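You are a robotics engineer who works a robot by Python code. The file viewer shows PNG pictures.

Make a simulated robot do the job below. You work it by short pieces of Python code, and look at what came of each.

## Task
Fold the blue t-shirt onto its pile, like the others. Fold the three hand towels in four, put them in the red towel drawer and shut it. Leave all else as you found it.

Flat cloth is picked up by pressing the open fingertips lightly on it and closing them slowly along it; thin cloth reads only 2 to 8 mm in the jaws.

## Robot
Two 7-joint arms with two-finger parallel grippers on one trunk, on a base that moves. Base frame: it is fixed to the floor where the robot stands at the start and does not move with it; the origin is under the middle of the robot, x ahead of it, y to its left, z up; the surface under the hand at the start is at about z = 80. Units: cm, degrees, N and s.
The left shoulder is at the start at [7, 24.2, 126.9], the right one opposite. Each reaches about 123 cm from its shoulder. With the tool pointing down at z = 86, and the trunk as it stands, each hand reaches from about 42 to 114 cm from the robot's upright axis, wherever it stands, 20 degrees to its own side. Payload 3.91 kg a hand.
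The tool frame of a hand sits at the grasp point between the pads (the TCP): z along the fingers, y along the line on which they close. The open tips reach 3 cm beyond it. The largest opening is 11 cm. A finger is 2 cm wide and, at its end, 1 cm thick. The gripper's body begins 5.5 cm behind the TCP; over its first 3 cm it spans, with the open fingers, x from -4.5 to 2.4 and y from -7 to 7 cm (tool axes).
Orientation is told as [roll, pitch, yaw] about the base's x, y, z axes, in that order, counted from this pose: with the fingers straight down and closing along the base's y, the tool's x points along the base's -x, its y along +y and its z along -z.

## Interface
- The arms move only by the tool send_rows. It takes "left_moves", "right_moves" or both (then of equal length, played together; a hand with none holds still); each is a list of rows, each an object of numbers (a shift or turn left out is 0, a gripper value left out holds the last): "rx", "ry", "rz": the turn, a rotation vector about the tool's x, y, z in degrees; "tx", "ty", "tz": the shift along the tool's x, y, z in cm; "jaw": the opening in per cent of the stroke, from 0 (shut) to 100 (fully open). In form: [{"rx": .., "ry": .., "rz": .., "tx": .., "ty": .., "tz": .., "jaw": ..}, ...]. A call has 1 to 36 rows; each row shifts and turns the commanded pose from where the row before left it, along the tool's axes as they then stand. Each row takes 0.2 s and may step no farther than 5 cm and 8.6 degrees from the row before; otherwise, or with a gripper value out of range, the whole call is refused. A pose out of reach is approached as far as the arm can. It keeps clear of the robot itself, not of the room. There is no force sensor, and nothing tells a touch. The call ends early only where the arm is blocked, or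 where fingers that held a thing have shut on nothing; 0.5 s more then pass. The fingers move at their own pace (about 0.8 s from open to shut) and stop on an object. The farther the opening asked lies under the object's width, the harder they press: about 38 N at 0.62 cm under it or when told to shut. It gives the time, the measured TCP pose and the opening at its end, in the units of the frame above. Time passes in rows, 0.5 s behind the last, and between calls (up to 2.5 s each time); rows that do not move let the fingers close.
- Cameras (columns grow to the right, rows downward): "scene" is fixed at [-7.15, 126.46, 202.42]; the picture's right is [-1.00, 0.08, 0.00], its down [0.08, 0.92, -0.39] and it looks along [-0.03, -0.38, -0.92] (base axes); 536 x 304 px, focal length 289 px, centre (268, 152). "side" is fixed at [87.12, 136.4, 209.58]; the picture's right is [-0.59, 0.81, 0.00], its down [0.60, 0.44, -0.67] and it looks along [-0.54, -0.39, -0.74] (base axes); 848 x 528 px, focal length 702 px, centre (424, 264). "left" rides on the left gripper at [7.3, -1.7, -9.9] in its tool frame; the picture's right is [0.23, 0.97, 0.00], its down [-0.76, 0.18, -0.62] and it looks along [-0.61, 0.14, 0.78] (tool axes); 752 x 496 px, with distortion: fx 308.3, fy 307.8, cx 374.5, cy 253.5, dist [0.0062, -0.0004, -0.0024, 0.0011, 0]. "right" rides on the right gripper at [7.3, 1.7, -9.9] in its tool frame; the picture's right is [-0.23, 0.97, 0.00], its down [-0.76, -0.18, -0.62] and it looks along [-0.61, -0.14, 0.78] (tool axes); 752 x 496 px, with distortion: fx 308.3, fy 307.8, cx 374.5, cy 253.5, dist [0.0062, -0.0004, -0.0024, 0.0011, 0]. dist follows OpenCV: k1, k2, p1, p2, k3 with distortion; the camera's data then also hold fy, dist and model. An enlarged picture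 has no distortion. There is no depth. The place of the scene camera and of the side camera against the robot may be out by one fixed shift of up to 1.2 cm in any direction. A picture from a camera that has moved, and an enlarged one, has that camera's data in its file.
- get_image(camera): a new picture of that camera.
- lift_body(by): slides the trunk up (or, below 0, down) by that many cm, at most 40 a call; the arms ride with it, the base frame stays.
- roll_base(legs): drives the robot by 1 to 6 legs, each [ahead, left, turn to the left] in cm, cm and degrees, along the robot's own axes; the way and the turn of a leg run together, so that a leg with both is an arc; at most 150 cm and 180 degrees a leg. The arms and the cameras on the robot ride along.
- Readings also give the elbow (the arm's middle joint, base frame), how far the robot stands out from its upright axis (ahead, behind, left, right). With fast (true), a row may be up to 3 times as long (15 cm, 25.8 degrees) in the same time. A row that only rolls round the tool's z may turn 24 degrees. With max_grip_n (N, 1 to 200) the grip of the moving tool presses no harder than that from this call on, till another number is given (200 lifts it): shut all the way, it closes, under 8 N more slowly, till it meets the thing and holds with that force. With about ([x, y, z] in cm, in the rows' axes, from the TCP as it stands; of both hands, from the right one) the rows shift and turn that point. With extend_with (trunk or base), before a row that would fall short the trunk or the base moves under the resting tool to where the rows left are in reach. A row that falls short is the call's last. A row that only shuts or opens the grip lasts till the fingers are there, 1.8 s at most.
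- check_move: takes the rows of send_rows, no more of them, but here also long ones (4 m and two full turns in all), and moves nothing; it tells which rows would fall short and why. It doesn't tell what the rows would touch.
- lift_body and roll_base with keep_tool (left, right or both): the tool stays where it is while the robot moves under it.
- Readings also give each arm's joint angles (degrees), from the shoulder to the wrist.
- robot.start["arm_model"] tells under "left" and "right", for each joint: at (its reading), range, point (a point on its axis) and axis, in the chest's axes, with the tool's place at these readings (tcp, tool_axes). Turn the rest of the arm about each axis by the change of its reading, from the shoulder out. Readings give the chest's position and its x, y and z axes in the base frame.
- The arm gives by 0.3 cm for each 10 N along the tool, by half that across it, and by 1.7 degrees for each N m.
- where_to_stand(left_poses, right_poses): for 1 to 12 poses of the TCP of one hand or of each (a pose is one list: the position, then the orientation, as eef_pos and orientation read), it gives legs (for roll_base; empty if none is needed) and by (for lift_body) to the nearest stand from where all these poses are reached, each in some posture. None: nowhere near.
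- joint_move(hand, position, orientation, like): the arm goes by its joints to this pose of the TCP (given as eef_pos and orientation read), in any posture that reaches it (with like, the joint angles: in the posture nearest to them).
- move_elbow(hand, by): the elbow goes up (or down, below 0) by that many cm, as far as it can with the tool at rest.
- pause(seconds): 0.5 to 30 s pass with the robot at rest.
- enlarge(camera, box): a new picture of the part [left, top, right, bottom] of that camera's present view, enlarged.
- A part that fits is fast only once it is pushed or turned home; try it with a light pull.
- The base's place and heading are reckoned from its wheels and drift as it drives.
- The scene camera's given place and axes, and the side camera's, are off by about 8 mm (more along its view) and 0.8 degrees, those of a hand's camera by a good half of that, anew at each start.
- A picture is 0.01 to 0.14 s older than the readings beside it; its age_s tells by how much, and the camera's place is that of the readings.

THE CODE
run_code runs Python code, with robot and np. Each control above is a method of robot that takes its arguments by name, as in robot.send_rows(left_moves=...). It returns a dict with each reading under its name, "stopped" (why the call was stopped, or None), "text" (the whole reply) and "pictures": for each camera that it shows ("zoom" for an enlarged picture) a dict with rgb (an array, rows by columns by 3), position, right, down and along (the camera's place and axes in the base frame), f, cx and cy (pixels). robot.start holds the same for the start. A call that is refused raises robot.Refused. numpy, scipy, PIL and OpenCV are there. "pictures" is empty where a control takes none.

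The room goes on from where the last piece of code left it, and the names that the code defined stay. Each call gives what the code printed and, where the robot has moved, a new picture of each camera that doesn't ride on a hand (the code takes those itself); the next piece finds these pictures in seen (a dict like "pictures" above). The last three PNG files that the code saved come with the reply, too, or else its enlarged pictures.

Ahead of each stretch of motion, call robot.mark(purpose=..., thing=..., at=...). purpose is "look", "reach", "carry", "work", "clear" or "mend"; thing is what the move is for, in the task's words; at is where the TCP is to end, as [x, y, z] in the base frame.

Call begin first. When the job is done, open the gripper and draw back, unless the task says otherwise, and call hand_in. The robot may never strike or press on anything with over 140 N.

Request:
begin()

```text
The code runs in /workdir/runs/start0.
time: 0.0
left_eef_pos: [46.8, 68.82, 87.79]
left_orientation: [-0.2, 0.0, 0.1]
left_opening: 11.01
left_joint angles: [-26.8, 55.3, 30.2, 115.3, 61.3, -101.0, 5.5]
left_elbow: [-3.3, 69.8, 99.3]
right_eef_pos: [81.71, 9.32, 87.16]
right_orientation: [-0.1, 0.0, 0.0]
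right_opening: 11.01
right_joint angles: [60.0, 12.9, -68.1, 81.8, 58.5, -98.2, 60.9]
right_elbow: [54.0, -33.0, 101.4]
trunk travel left (down, up): [-71.4, 22.6]
robot x, y, heading: [0.11, -0.07, -0.1]
stands out: [88.0, 27.0, 79.0, 42.0]
chest position: [0.91, 0.56, 126.84]
chest axes: [[1.0, -0.0002, -0.0071], [0.0001, 1.0, -0.0044], [0.0071, 0.0044, 1.0]]
at 0 s; pictures: scene, side
```

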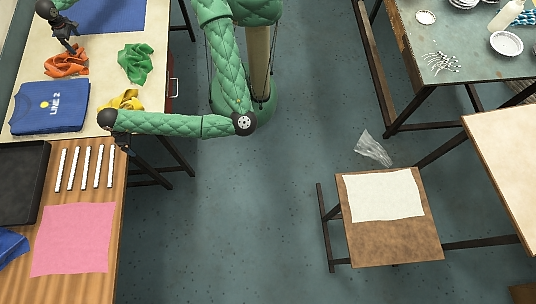

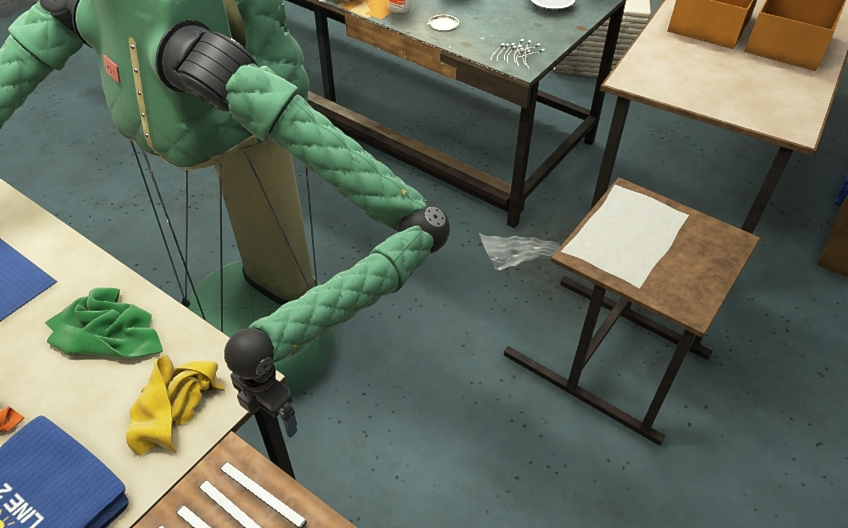

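```python
import numpy as np, cv2
from PIL import Image
print(robot.start.keys())
print(robot.start['arm_model'])
def save(p,name,scale=1):
    im=Image.fromarray(np.asarray(p['rgb']).astype(np.uint8))
    if scale!=1: im=im.resize((int(im.width*scale),int(im.height*scale)),Image.LANCZOS)
    im.save(name)
for c in ['left','right']:
    r=robot.get_image(camera=c)
    p=r['pictures'][c]
    print({k:v for k,v in p.items() if k!='rgb'})
    save(p,c+'.png',1.5)
r=robot.enlarge(camera='scene',box=[0,0,268,152])
print(r['text'])
p=r['pictures']['zoom'];print({k:v for k,v in p.items() if k!='rgb'}, p['rgb'].shape)
save(p,'z.png')
```

```text
dict_keys(['stopped', 'text', 'time', 'left_eef_pos', 'left_orientation', 'left_opening', 'left_joint angles', 'left_elbow', 'right_eef_pos', 'right_orientation', 'right_opening', 'right_joint angles', 'right_elbow', 'trunk travel left (down, up)', 'robot x, y, heading', 'stands out', 'chest position', 'chest axes', 'pictures', 'arm_model'])
{'left': {'at': [-26.81, 55.27, 30.21, 115.25, 61.3, -101.05, 5.45], 'range': [[-66.0, 170.0], [-23.0, 147.0], [-147.0, 147.0], [2.0, 144.0], [-164.0, 164.0], [-115.0, 115.0], [-172.0, 172.0]], 'point': [[6.09, 15.02, 0.18], [6.09, 23.69, 0.22], [1.98, 37.06, -8.0], [-4.05, 69.32, -27.22], [12.18, 71.07, -25.67], [45.26, 67.93, -18.72], [45.34, 67.97, -24.22]], 'axis': [[0.0, -1.0, -0.0044], [0.8957, 0.002, -0.4446], [0.2533, -0.8241, 0.5066], [0.1349, -0.4885, -0.8621], [-0.9744, 0.0923, -0.2048], [-0.0928, -0.9957, -0.0073], [-0.014, -0.006, 0.9999]], 'slides': [False, False, False, False, False, False, False], 'tcp': [45.53, 68.05, -37.72], 'tool_axes': [[-0.9999, -0.0022, -0.014], [-0.0023, 1.0, 0.006], [0.014, 0.006, -0.9999]]}, 'right': {'at': [60.01, 12.88, -68.13, 81.84, 58.49, -98.16, 60.87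], 'range': [[-66.0, 170.0], [-23.0, 147.0], [-147.0, 147.0], [2.0, 144.0], [-164.0, 164.0], [-115.0, 115.0], [-172.0, 172.0]], 'point': [[6.09, -16.15, 0.05], [6.09, -24.81, 0.01], [19.85, -28.39, -7.81], [53.29, -33.39, -25.23], [63.89, -20.89, -24.64], [80.2, 8.41, -19.38], [80.27, 8.46, -24.88]], 'axis': [[0.0, -1.0, -0.0044], [-0.4936, 0.0038, -0.8697], [0.8478, -0.2207, -0.4822], [0.3859, -0.3668, 0.8465], [0.4804, 0.8632, 0.1551], [0.8731, -0.4874, 0.0082], [0.0137, 0.0077, -0.9999]], 'slides': [False, False, False, False, False, False, False], 'tcp': [80.46, 8.56, -38.37], 'tool_axes': [[-0.9999, 0.0007, -0.0137], [0.0006, 1.0, 0.0077], [0.0137, 0.0077, -0.9999]]}}
{'position': array([39.37, 67.09, 97.68]), 'right': array([-0.2301,  0.9731, -0.0035]), 'down': array([0.762 , 0.1825, 0.6213]), 'along': array([ 0.6053,  0.1403, -0.7835]), 'f': 308.3, 'cx': 374.5, 'cy': 253.5, 'fy': 307.8, 'dist': array([ 0.0062, -0.0004, -0.0024,  0.0011,  0.    ]), 'model': 'radial', 'age_s': 0.04}
{'position': array([74.36, 11.12, 97.1 ]), 'right': array([ 0.2272,  0.9738, -0.0029]), 'down': array([ 0.7627, -0.1761,  0.6225]), 'along': array([ 0.6057, -0.1436, -0.7826]), 'f': 308.3, 'cx': 374.5, 'cy': 253.5, 'fy': 307.8, 'dist': array([ 0.0062, -0.0004, -0.0024,  0.0011,  0.    ]), 'model': 'radial', 'age_s': 0.05}
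2.00 times; it has an f, cx and cy of its own
{'position': array([ -7.15, 126.46, 202.42]), 'right': array([-0.9965,  0.0838,  0.    ]), 'down': array([ 0.0773,  0.9194, -0.3856]), 'along': array([-0.0323, -0.3843, -0.9227]), 'f': 577.3, 'cx': 536.0, 'cy': 304.0, 'age_s': 0.059} (304, 536, 3)
at 0 s; pictures: left.png, right.png, z.png
```

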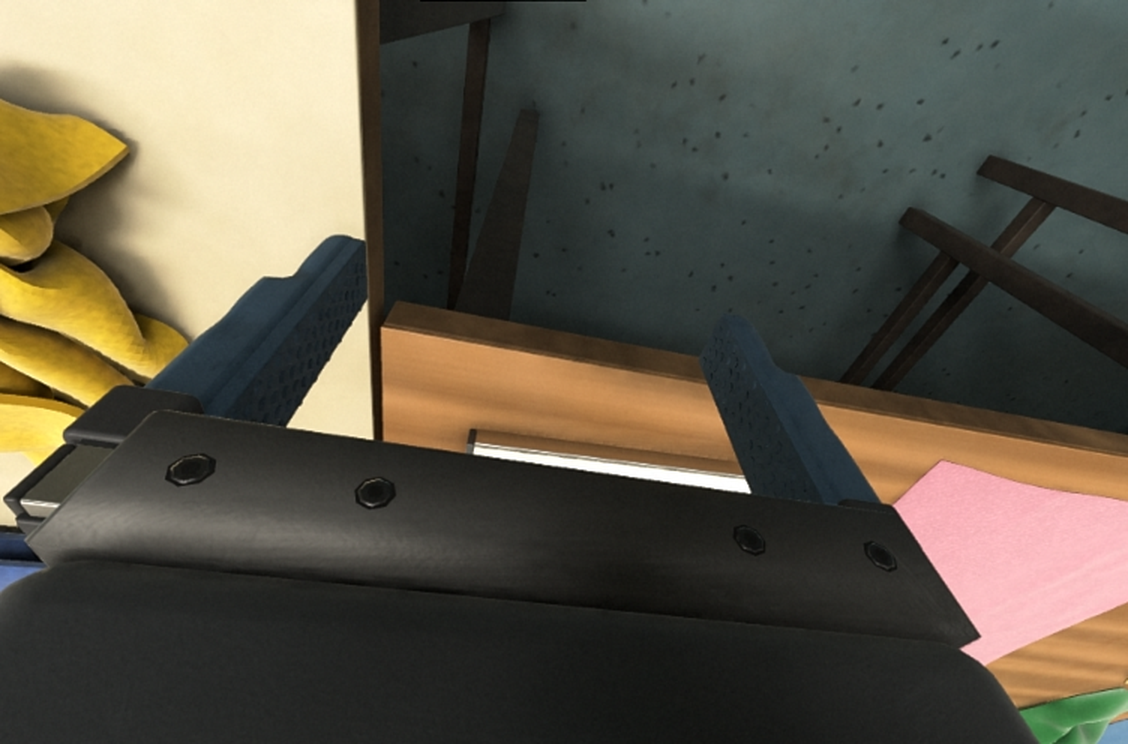

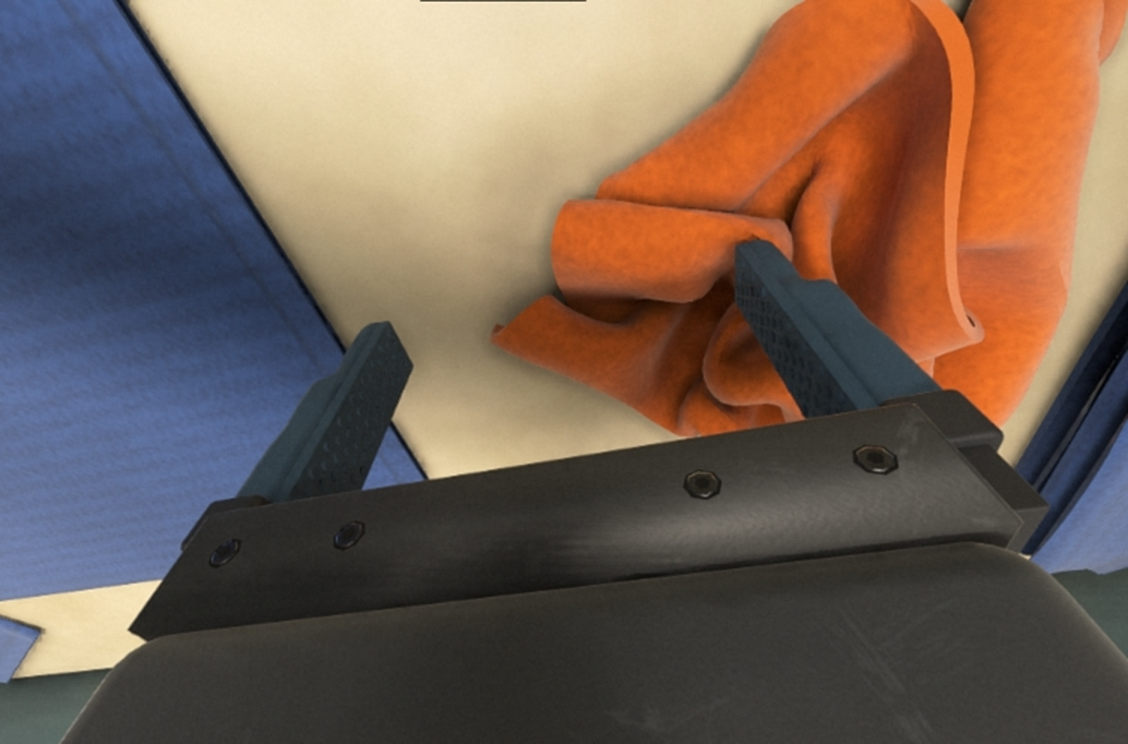

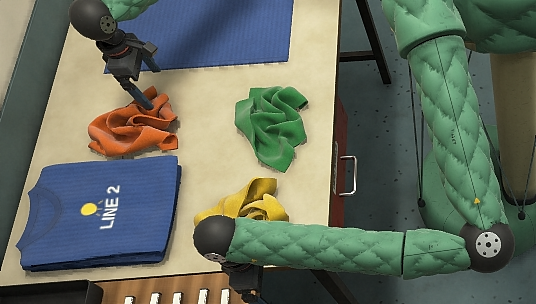

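```python
def zoom(cam,box,name,scale=2):
    r=robot.enlarge(camera=cam,box=box); p=r['pictures']['zoom']; save(p,name,scale); return p
z1=zoom('scene',[0,70,110,140],'z1.png')
z2=zoom('scene',[90,20,200,130],'z2.png',2.5)
z3=zoom('side',[0,228,300,528],'z3.png',2)
print(z1['rgb'].shape,z2['rgb'].shape,z3['rgb'].shape)
```

```text
(304, 536, 3) (304, 536, 3) (528, 848, 3)
at 0 s; pictures: z1.png, z2.png, z3.png
```

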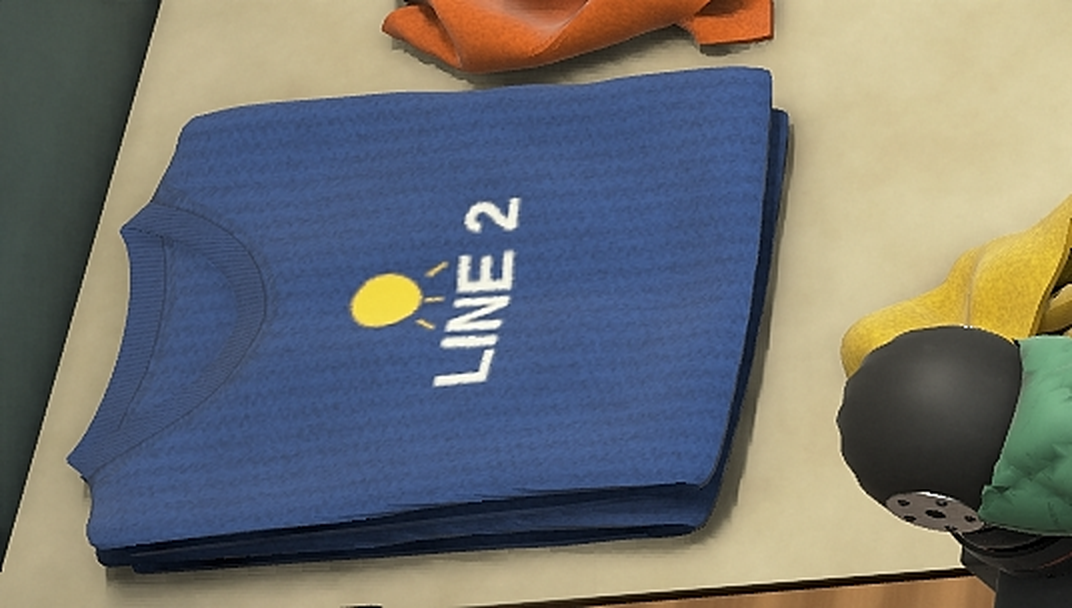

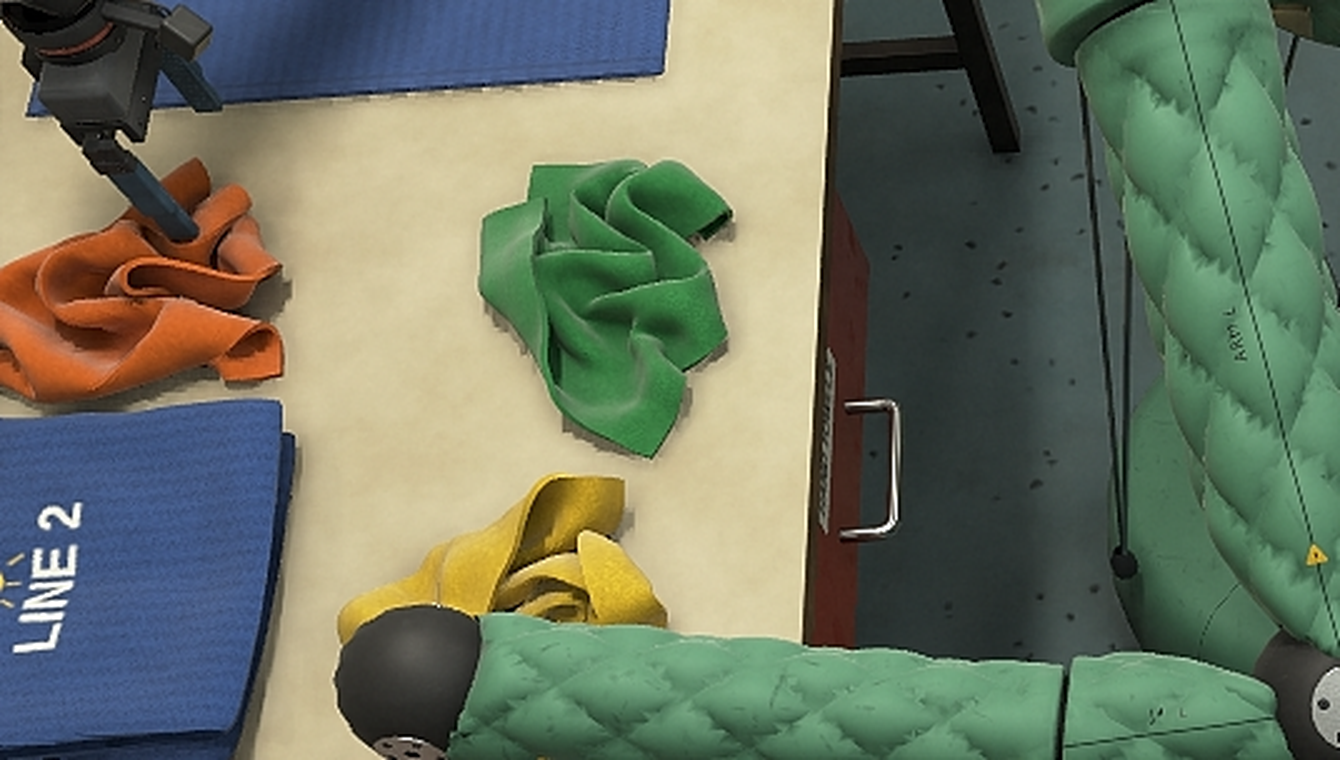

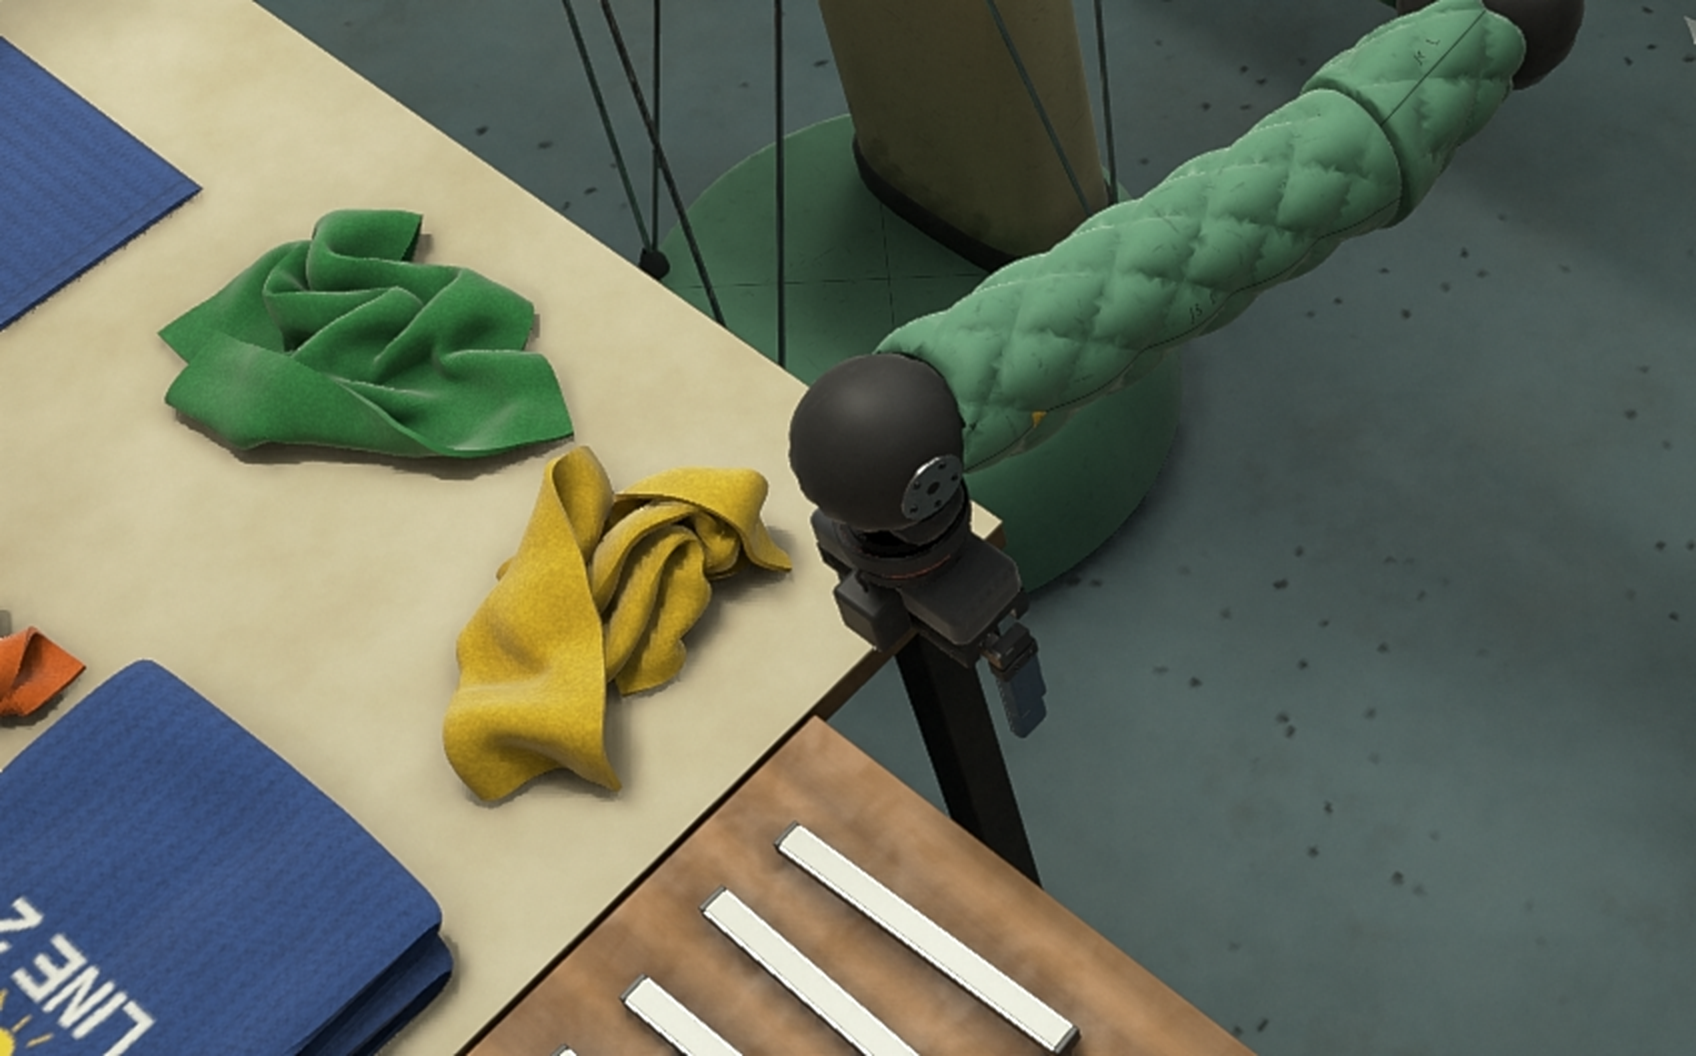

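```python
from scipy.spatial.transform import Rotation as Rot
def ray(p,u,v):
    fy=p.get('fy',p['f'])
    if p.get('dist') is not None:
        K=np.array([[p['f'],0,p['cx']],[0,fy,p['cy']],[0,0,1]])
        x,y=cv2.undistortPoints(np.array([[[u,v]]],float),K,np.array(p['dist'],float))[0,0]
    else: x,y=(u-p['cx'])/p['f'],(v-p['cy'])/fy
    d=x*np.array(p['right'])+y*np.array(p['down'])+np.array(p['along'])
    return np.array(p['position'],float),d/np.linalg.norm(d)
def hit(p,u,v,z=80):
    o,d=ray(p,u,v); return o+d*(z-o[2])/d[2]
def proj(p,P):
    P=np.asarray(P,float); Q=P-np.array(p['position'])
    Z=Q@np.array(p['along']); x=Q@np.array(p['right'])/Z; y=Q@np.array(p['down'])/Z
    if p.get('dist') is not None:
        k1,k2,p1,p2,k3=p['dist']; r2=x*x+y*y; g=1+k1*r2+k2*r2*r2
        x,y=x*g+2*p1*x*y+p2*(r2+2*x*x), y*g+p1*(r2+2*y*y)+2*p2*x*y
        Z=np.where(r2>4,-1,Z)
    u=p['f']*x+p['cx']; v=p.get('fy',p['f'])*y+p['cy']
    return np.stack([np.where(Z>0,u,-1e4),np.where(Z>0,v,-1e4)],-1)
def tri(*obs):
    A=np.zeros((3,3));b=np.zeros(3);R=[]
    for p,u,v in obs:
        o,d=ray(p,u,v);M=np.eye(3)-np.outer(d,d);A+=M;b+=M@o;R.append((M,o))
    X=np.linalg.solve(A,b); return X,[round(float(np.linalg.norm(M@(X-o))),2) for M,o in R]
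def top(p,xr,yr,z=80,s=10,name=None,grid=5):
    # picture: up=+x, left=+y
    xs=np.arange(xr[1],xr[0],-1/s); ys=np.arange(yr[1],yr[0],-1/s)
    X,Y=np.meshgrid(xs,ys,indexing='ij'); uv=proj(p,np.stack([X,Y,np.full_like(X,z)],-1)).astype(np.float32)
    im=cv2.remap(np.asarray(p['rgb']).astype(np.uint8),uv[...,0]-0.5*0,uv[...,1]-0.5*0,cv2.INTER_CUBIC)
    if grid:
        ov=im.copy()
        for x in range(int(np.ceil(xr[0]/grid))*grid,int(xr[1])+1,grid):
            r=int(round((xr[1]-x)*s)); cv2.line(ov,(0,r),(im.shape[1],r),(255,255,255) if x%(2*grid) else (255,0,255),1)
        for y in range(int(np.ceil(yr[0]/grid))*grid,int(yr[1])+1,grid):
            c=int(round((yr[1]-y)*s)); cv2.line(ov,(c,0),(c,im.shape[0]),(255,255,255) if y%(2*grid) else (255,0,255),1)
        im=cv2.addWeighted(ov,0.35,im,0.65,0)
        for x in range(int(np.ceil(xr[0]/grid))*grid,int(xr[1])+1,grid):
            r=int(round((xr[1]-x)*s)); cv2.putText(im,str(x),(2,r-2),0,0.45,(255,0,0),1,cv2.LINE_AA)
        for y in range(int(np.ceil(yr[0]/grid))*grid,int(yr[1])+1,grid):
            c=int(round((yr[1]-y)*s)); cv2.putText(im,str(y),(c+2,12),0,0.45,(255,0,0),1,cv2.LINE_AA)
    if name: Image.fromarray(im).save(name)
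    return im
def Z(cam,box):
    return robot.enlarge(camera=cam,box=box)['pictures']['zoom']
def pic(cam): return robot.get_image(camera=cam)['pictures'][cam]
sc0=Z('scene',[0,0,268,152]); sd0=pic('side'); L0=pic('left'); R0=pic('right')
top(sc0,(20,120),(-30,80),80,10,'t1.png'); top(sd0,(20,120),(-30,80),80,10,'t2.png'); top(R0,(50,140),(-70,50),80,9,'t3.png')
```

```text
at 0 s; pictures: t1.png, t2.png, t3.png
```

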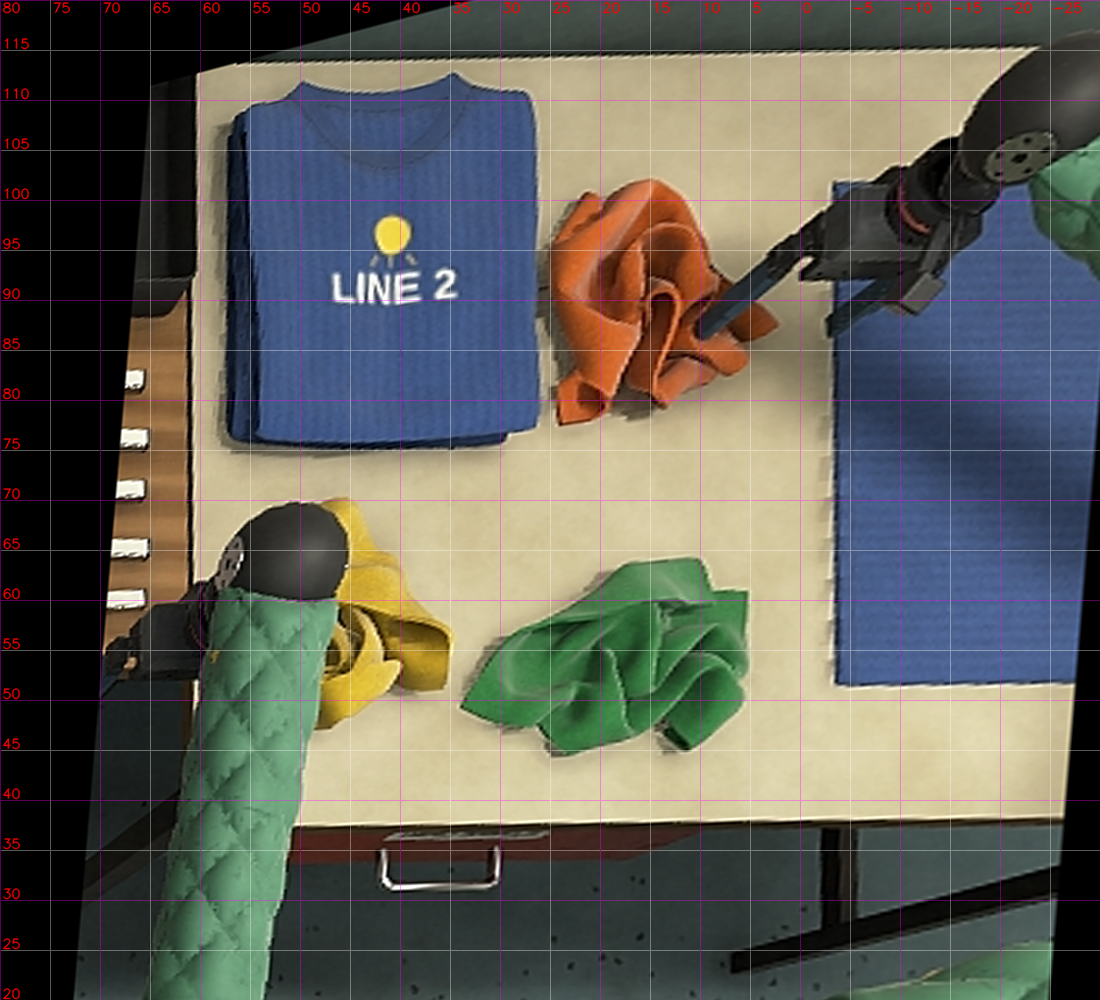

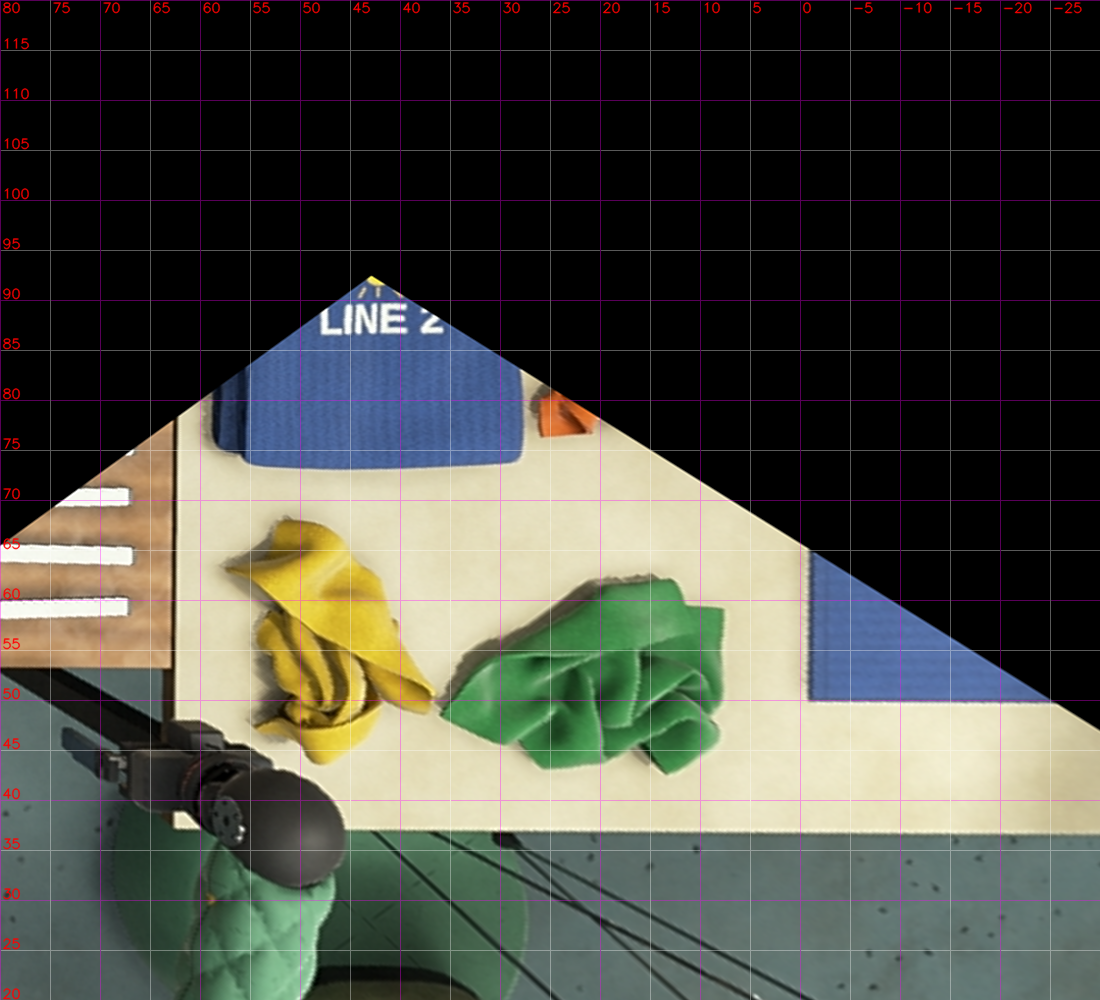

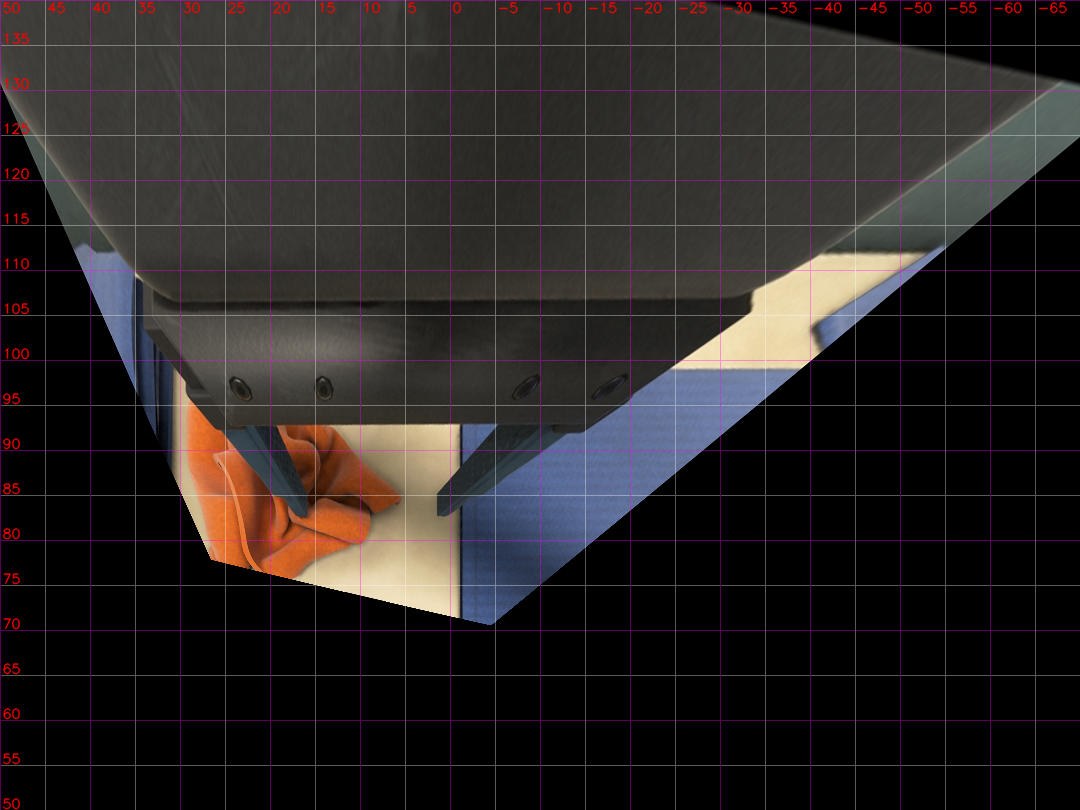

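```python
from scipy.spatial.transform import Slerp
from scipy.interpolate import PchipInterpolator, CubicSpline
R00=np.diag([-1.,1,-1])
def RPY(r,p,y): return Rot.from_euler('xyz',[r,p,y],degrees=True).as_matrix()@R00
def toRPY(R): return Rot.from_matrix(R@R00.T).as_euler('xyz',degrees=True)
def ori(yaw=0,lean=0,toward=0):
    # fingers down, turned by yaw; then the finger tips lean by 'lean' degrees toward the heading 'toward'
    a=np.radians(toward); ax=np.array([np.sin(a),-np.cos(a),0])
    return Rot.from_rotvec(ax*np.radians(lean)).as_matrix()@RPY(0,0,yaw)
last=robot.start
def meas(h,r=None):
    r=r or last
    return np.array(r[h+'_eef_pos'],float),RPY(*r[h+'_orientation'])
cmd={h:meas(h) for h in ('left','right')}; jaw={'left':100.,'right':100.}
def sync(hs=('left','right')):
    for h in hs: cmd[h]=meas(h)
def show(r=None):
    r=r or last
    for h in ('left','right'):
        print(h,r[h+'_eef_pos'],r[h+'_orientation'],'open',r[h+'_opening'],'err',np.round(np.array(r[h+'_eef_pos'])-cmd[h][0],2),'q',r[h+'_joint angles'],'elbow',r[h+'_elbow'])
    print('t',r['time'],'base',r['robot x, y, heading'],'chest',r['chest position'],'stopped:',r['stopped'])
def dense(h,wps,M=400,start=None,j0=None):
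    # wps: list of (pos,R or None,jaw or None); smooth curve, uniform parameter per waypoint
    p0,Rs=start or cmd[h]; P=[p0];RR=[Rs];J=[jaw[h] if j0 is None else j0]
    for w in wps:
        w=list(w)+[None]*(3-len(w))
        P.append(P[-1] if w[0] is None else np.array(w[0],float)); RR.append(RR[-1] if w[1] is None else w[1]); J.append(J[-1] if w[2] is None else w[2])
    return np.array(P),Rot.from_matrix(np.array(RR)),np.array(J,float)
def plan(L=None,R=None,v=4.0,w=7.5,ease=True,nmin=1,startL=None,startR=None):
    hs={h:dense(h,x,start=s) for h,x,s in (('left',L,startL),('right',R,startR)) if x}
    n=len(next(iter(hs.values()))[0])
    seg=np.zeros(n-1)
    for P,RR,J in hs.values():
        assert len(P)==n
        seg=np.maximum(seg,np.maximum(np.linalg.norm(np.diff(P,axis=0),axis=1)/v,np.degrees((RR[:-1].inv()*RR[1:]).magnitude())/w))
    T=np.r_[0,np.cumsum(np.maximum(seg,0.05))]
    fs={h:(PchipInterpolator(T,P) ,Slerp(T,RR),J) for h,(P,RR,J) in hs.items()}
    tt=np.linspace(0,T[-1],600); c=np.zeros(599)
    for f,s,J in fs.values():
        q=s(tt); c=np.maximum(c,np.maximum(np.linalg.norm(np.diff(f(tt),axis=0),axis=1)/v,np.degrees((q[:-1].inv()*q[1:]).magnitude())/w))
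    C=np.r_[0,np.cumsum(c+1e-9)]
    N=max(nmin,int(np.ceil(C[-1]+(1.0 if ease and C[-1]>1.5 else 0))))
    wt=np.ones(N)
    if ease and N>=3: wt[0]=0.55; wt[-1]=0.45
    ts=np.clip(np.interp(np.cumsum(wt)/wt.sum()*C[-1],C,tt),0,T[-1]); ts[-1]=T[-1]
    return {h:[(f(t),s(t).as_matrix(),float(np.interp(t,T,J))) for t in ts] for h,(f,s,J) in fs.items()}
def torows(start,seq):
    p,R=start; rows=[]
    for q,Q,j in seq:
        t=R.T@(q-p); r=np.degrees(Rot.from_matrix(R.T@Q).as_rotvec())
        rows.append(dict(tx=float(t[0]),ty=float(t[1]),tz=float(t[2]),rx=float(r[0]),ry=float(r[1]),rz=float(r[2]),jaw=float(np.clip(j,0,100)))); p,R=q,Q
    return rows
def check(pl):
    n=len(next(iter(pl.values()))); k=int(np.ceil(n/36))
    idx=list(range(n-1,-1,-k))[::-1]
    r=robot.check_move(**{h+'_moves':torows(cmd[h],[s[i] for i in idx]) for h,s in pl.items()}); print(n,'rows;',r['text']); return r
def run(pl,quiet=False,**kw):
    global last
    n=len(next(iter(pl.values())))
    for i in range(0,n,36):
        r=robot.send_rows(**{h+'_moves':torows(cmd[h],s[i:i+36]) for h,s in pl.items()},**kw); last=r
        for h,s in pl.items(): e=s[i:i+36][-1]; cmd[h]=(e[0],e[1]); jaw[h]=e[2]
        if r['stopped']:
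            show(); print(r['text']); sync(pl.keys()); raise RuntimeError('stopped')
    if not quiet: show()
    return r
def cat(*pls):
    return {h:sum((p[h] for p in pls),[]) for h in pls[0]}
pl=plan(L=[((47,64,97),),((48,36,122),ori(-10),45)],R=[((78,6,97),),((48,-12,128),ori(10),45)],v=4.8)
check(pl)
sc=robot.start['pictures']['scene']
print(hit(sc,193,41,0),hit(sc,193,175,0),hit(sc,172,189,0))
for a in [(0,-30),(5,-30)]:
    pass
print(robot.where_to_stand(left_poses=[[98,-3,83,0,0,0],[52,-3,83,0,0,0],[62,-69,83,0,0,0]],right_poses=[[108,-58,83,0,0,0],[42,-58,83,0,0,0],[87,-3,83,0,0,0]])['text'])
```

```text
14 rows; every row is in reach
[ 44.30305776 -72.07054136   0.        ] [42.26168244 55.7983876   0.        ] [57.18506291 65.17199792  0.        ]
legs: [[37.5, -37.5, 0.0]]
by: 20.0
at 0 s; pictures: scene, side
```

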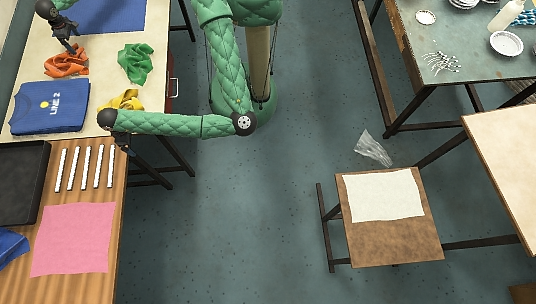

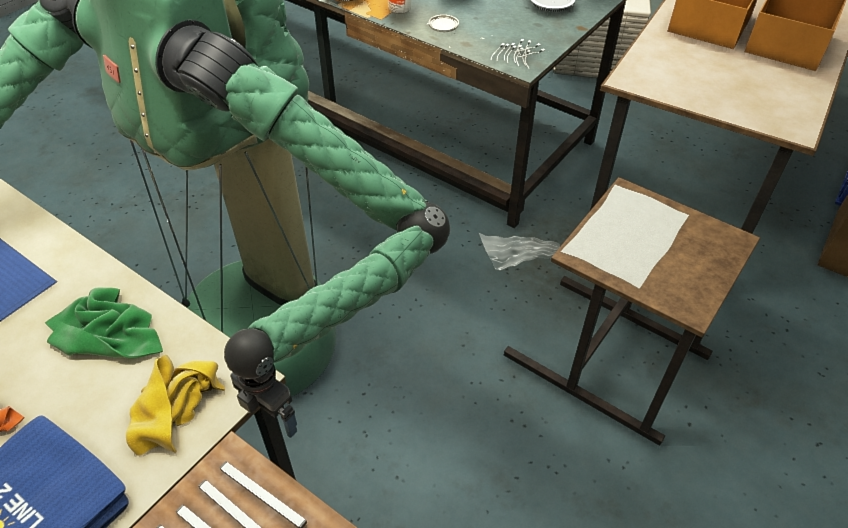

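```python
robot.mark(purpose='reach',thing='blue t-shirt',at=[50,-14,125])
pl=plan(L=[((47.5,65,97),),((52,36,120),ori(0),45)],R=[((78,6,97),),((50,-14,125),ori(0),45)],v=4.6)
run(pl)
L1=pic('left');R1=pic('right')
Image.fromarray(R1['rgb'][::-1,::-1]).resize((1128,744)).save('r.png')
top(R1,(25,125),(-90,30),80,9,'t1.png'); top(L1,(25,125),(-30,80),80,9,'t2.png')
```

```text
left [51.89, 35.87, 120.16] [0.1, -0.2, 0.2] open 4.89 err [-0.11 -0.13  0.16] q [-26.7, 110.5, 36.9, 134.7, 108.4, -82.9, 54.7] elbow [19.1, 74.1, 144.4]
right [49.87, -14.13, 125.13] [0.1, 0.0, 0.0] open 4.89 err [-0.13 -0.13  0.13] q [97.5, 49.2, -73.1, 135.4, 109.5, -101.8, 88.9] elbow [44.6, -62.8, 132.9]
t 4.7 base [0.11, -0.07, -0.1] chest [0.87, 0.15, 126.82] stopped: None
at 5 s; pictures: scene, side, r.png, t1.png, t2.png
```

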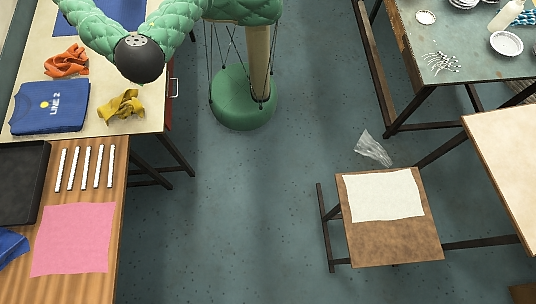

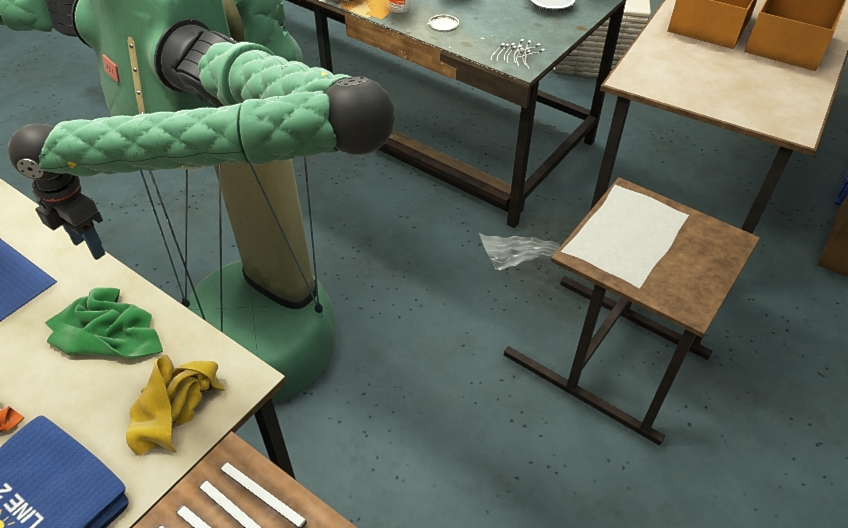

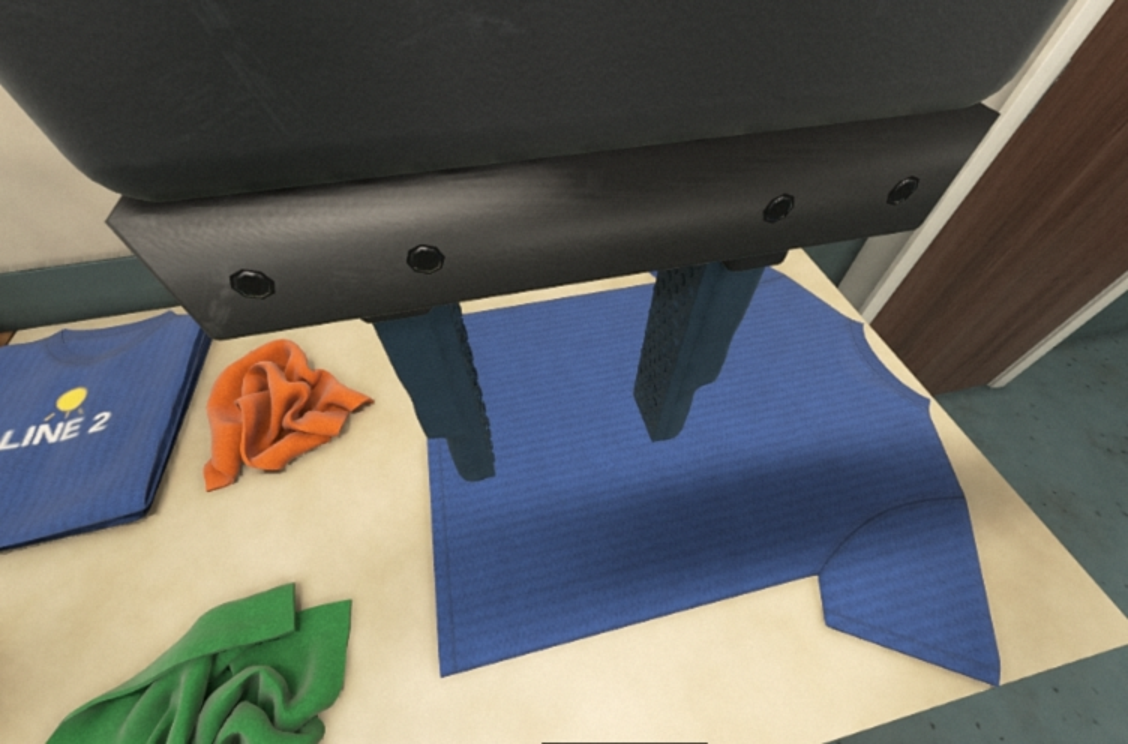

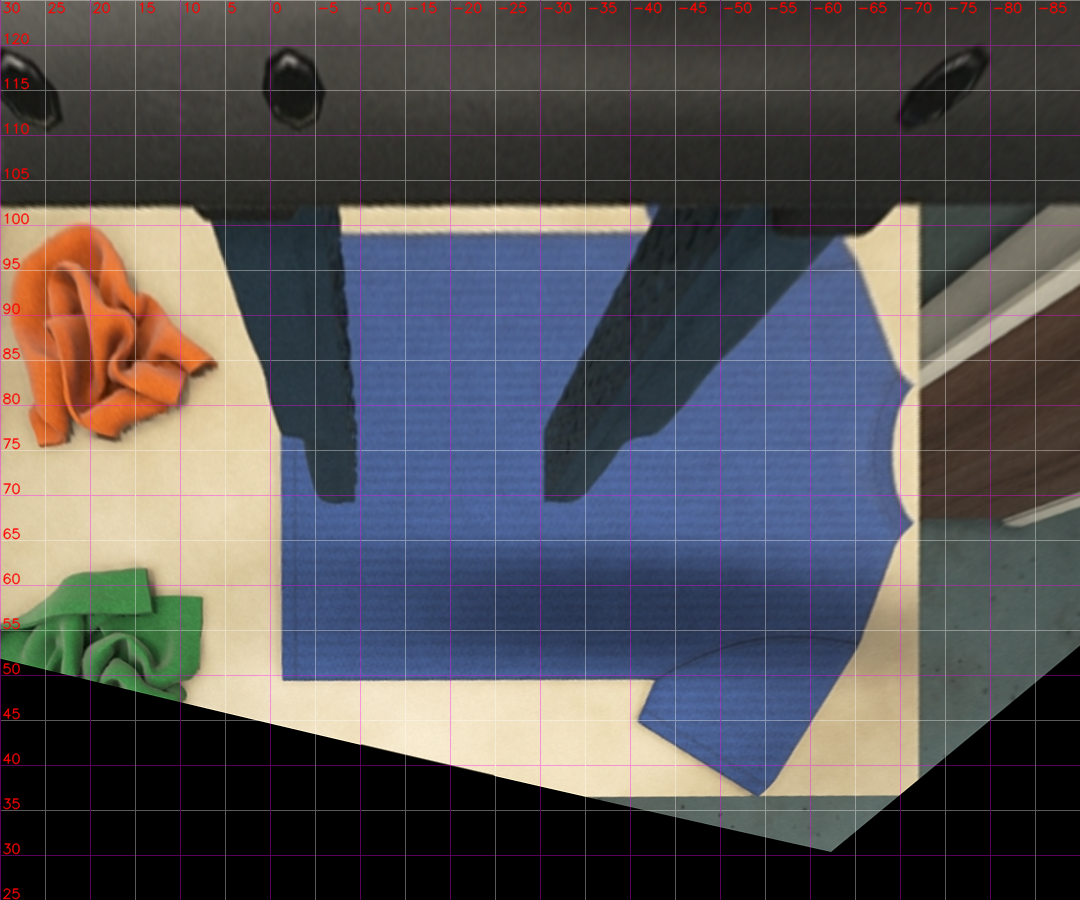

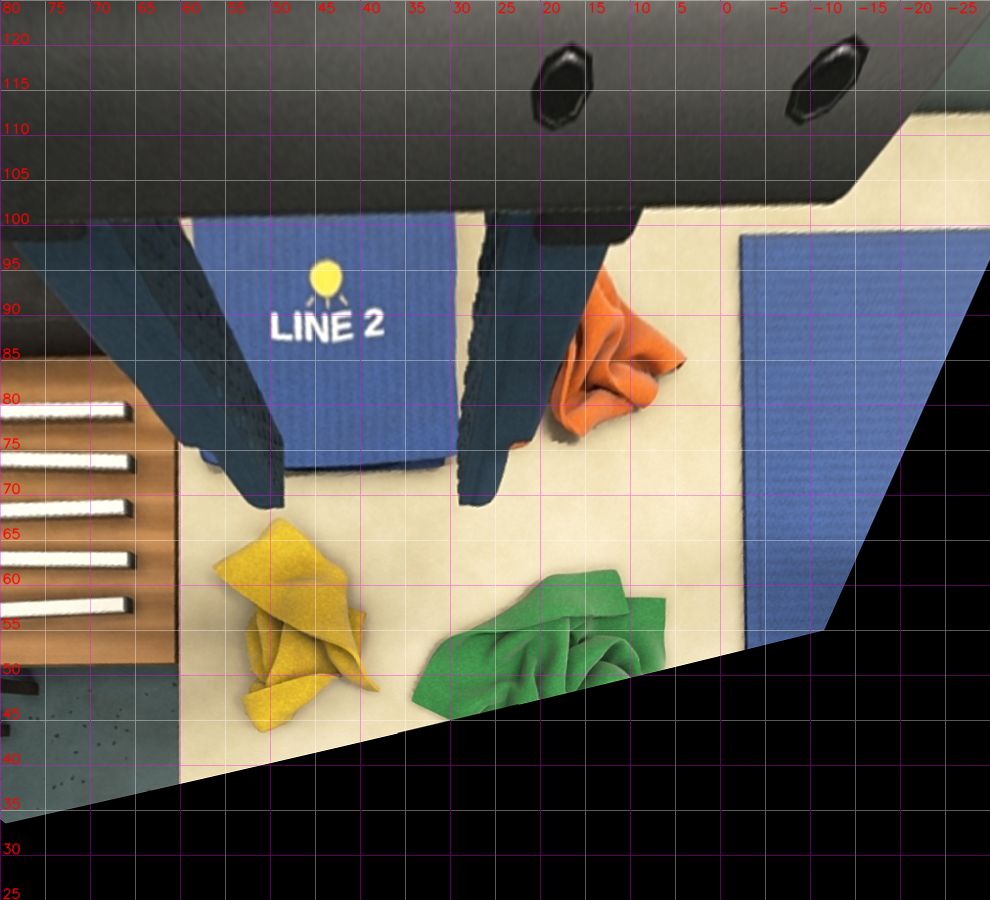

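```python
def savef(p,name,s=1.5):
    im=Image.fromarray(np.ascontiguousarray(np.asarray(p['rgb'])[::-1,::-1]).astype(np.uint8)); im.resize((int(im.width*s),int(im.height*s)),Image.LANCZOS).save(name)
def fl(u,v,s=1.5): return 751.5-(u+0.5)/s, 495.5-(v+0.5)/s
for q in [(990,387),(1127,292),(935,392)]: print(hit(R1,*fl(*q),0))
a=Z('right',[590,110,752,300]); savef(a,'a.png')
b=Z('right',[60,20,260,150]); savef(b,'b.png')
c=Z('scene',[0,105,60,140]); save(c,'c.png',2)
```

```text
[ 102.12982521 -181.89756333    0.        ]
[ 131.06802135 -276.87238368    0.        ]
[ 104.59998643 -161.25768683    0.        ]
at 5 s; pictures: a.png, b.png, c.png
```

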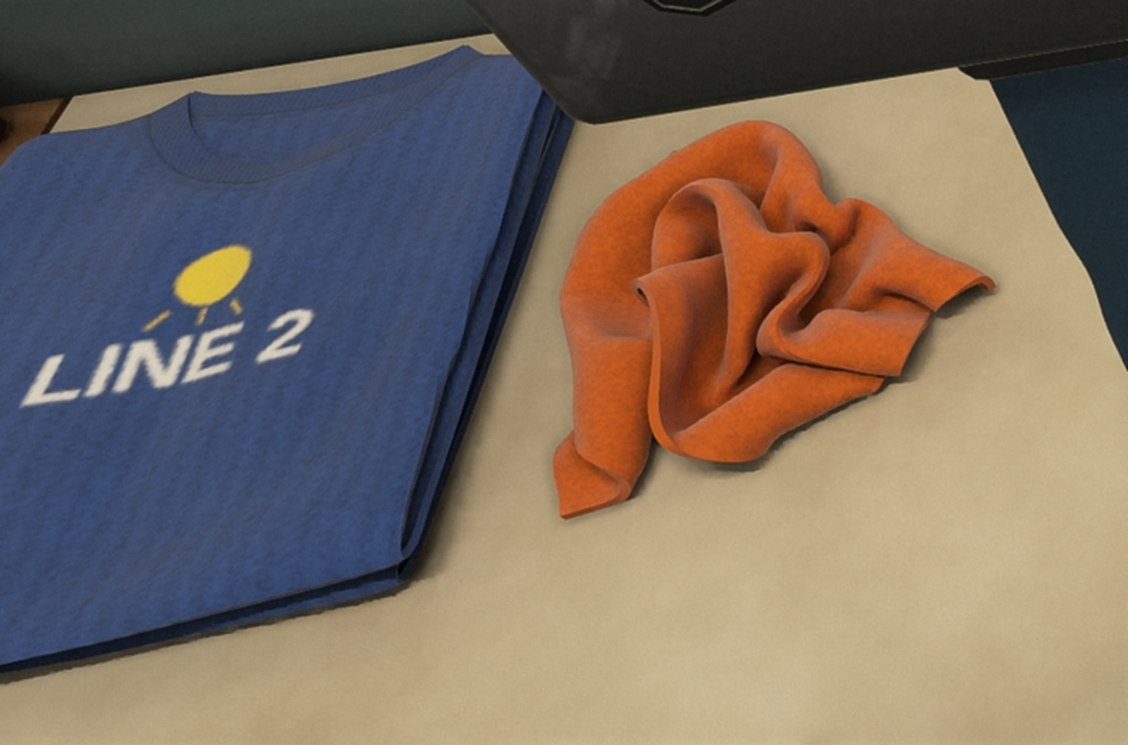

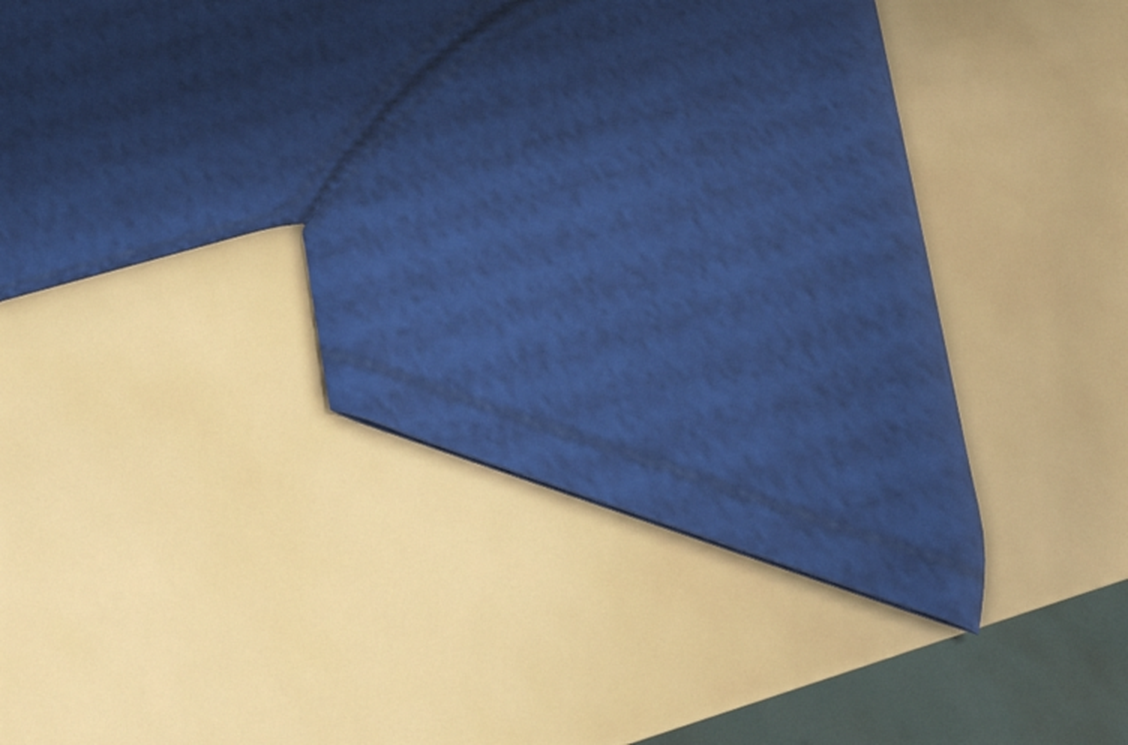

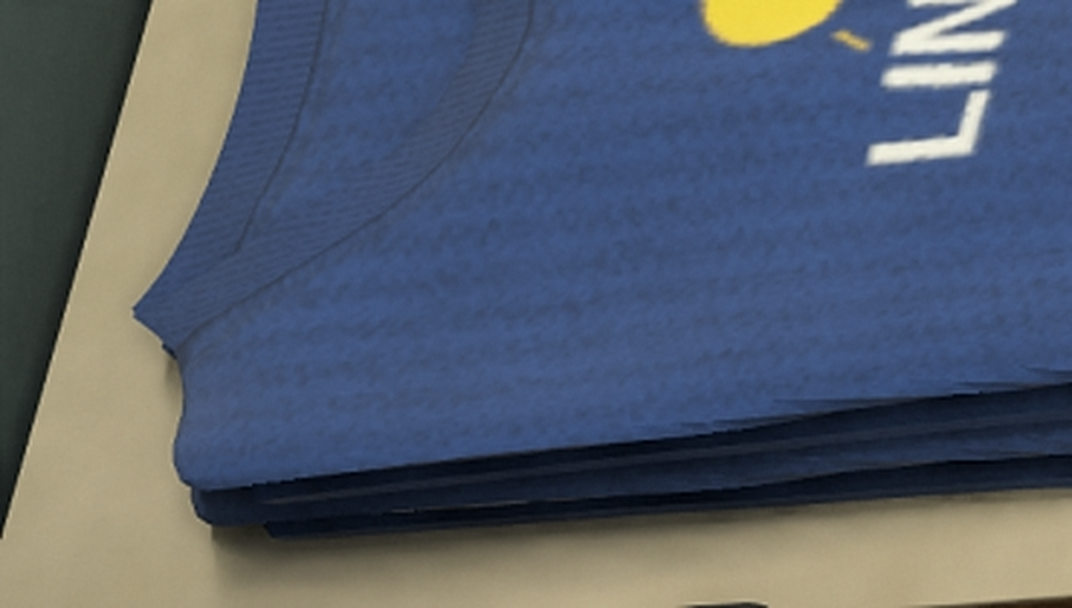

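```python
def tipview(p,h,r,name=None,half=40,s=7):
    pos,R=meas(h,r); o=r[h+'_opening']; ims=[]
    for sg in (-1,1):
        pts=[pos+R@np.array([x,sg*(o/2+dy),3]) for x in (1,-1) for dy in (0,1)]
        uv=proj(p,np.array(pts)); c=np.round(uv.mean(0)).astype(int)
        im=cv2.resize(np.asarray(p['rgb'])[c[1]-half:c[1]+half,c[0]-half:c[0]+half].astype(np.uint8),None,fx=s,fy=s,interpolation=cv2.INTER_CUBIC)
        im=np.clip((im/255.)**0.6*255,0,255).astype(np.uint8)
        for k,q in enumerate(uv):
            w=((q-(c-half)+0.5)*s).astype(int); cv2.circle(im,tuple(map(int,w)),3,(255,0,0),-1); cv2.putText(im,str(k),(int(w[0])+4,int(w[1])),0,0.5,(255,0,0))
        print(h,o,sg,'origin',c-half); ims.append(im)
    return np.hstack(ims)
r1=last
Image.fromarray(np.vstack([tipview(L0,'left',robot.start),tipview(L1,'left',r1)])).save('a.png')
Image.fromarray(np.vstack([tipview(R0,'right',robot.start),tipview(R1,'right',r1)])).save('b.png')
```

```text
left 11.01 -1 origin [206 144]
left 11.01 1 origin [450 194]
left 4.89 -1 origin [274 158]
left 4.89 1 origin [393 182]
right 11.01 -1 origin [218 192]
right 11.01 1 origin [463 142]
right 4.89 -1 origin [275 181]
right 4.89 1 origin [395 156]
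at 5 s; pictures: a.png, b.png
```

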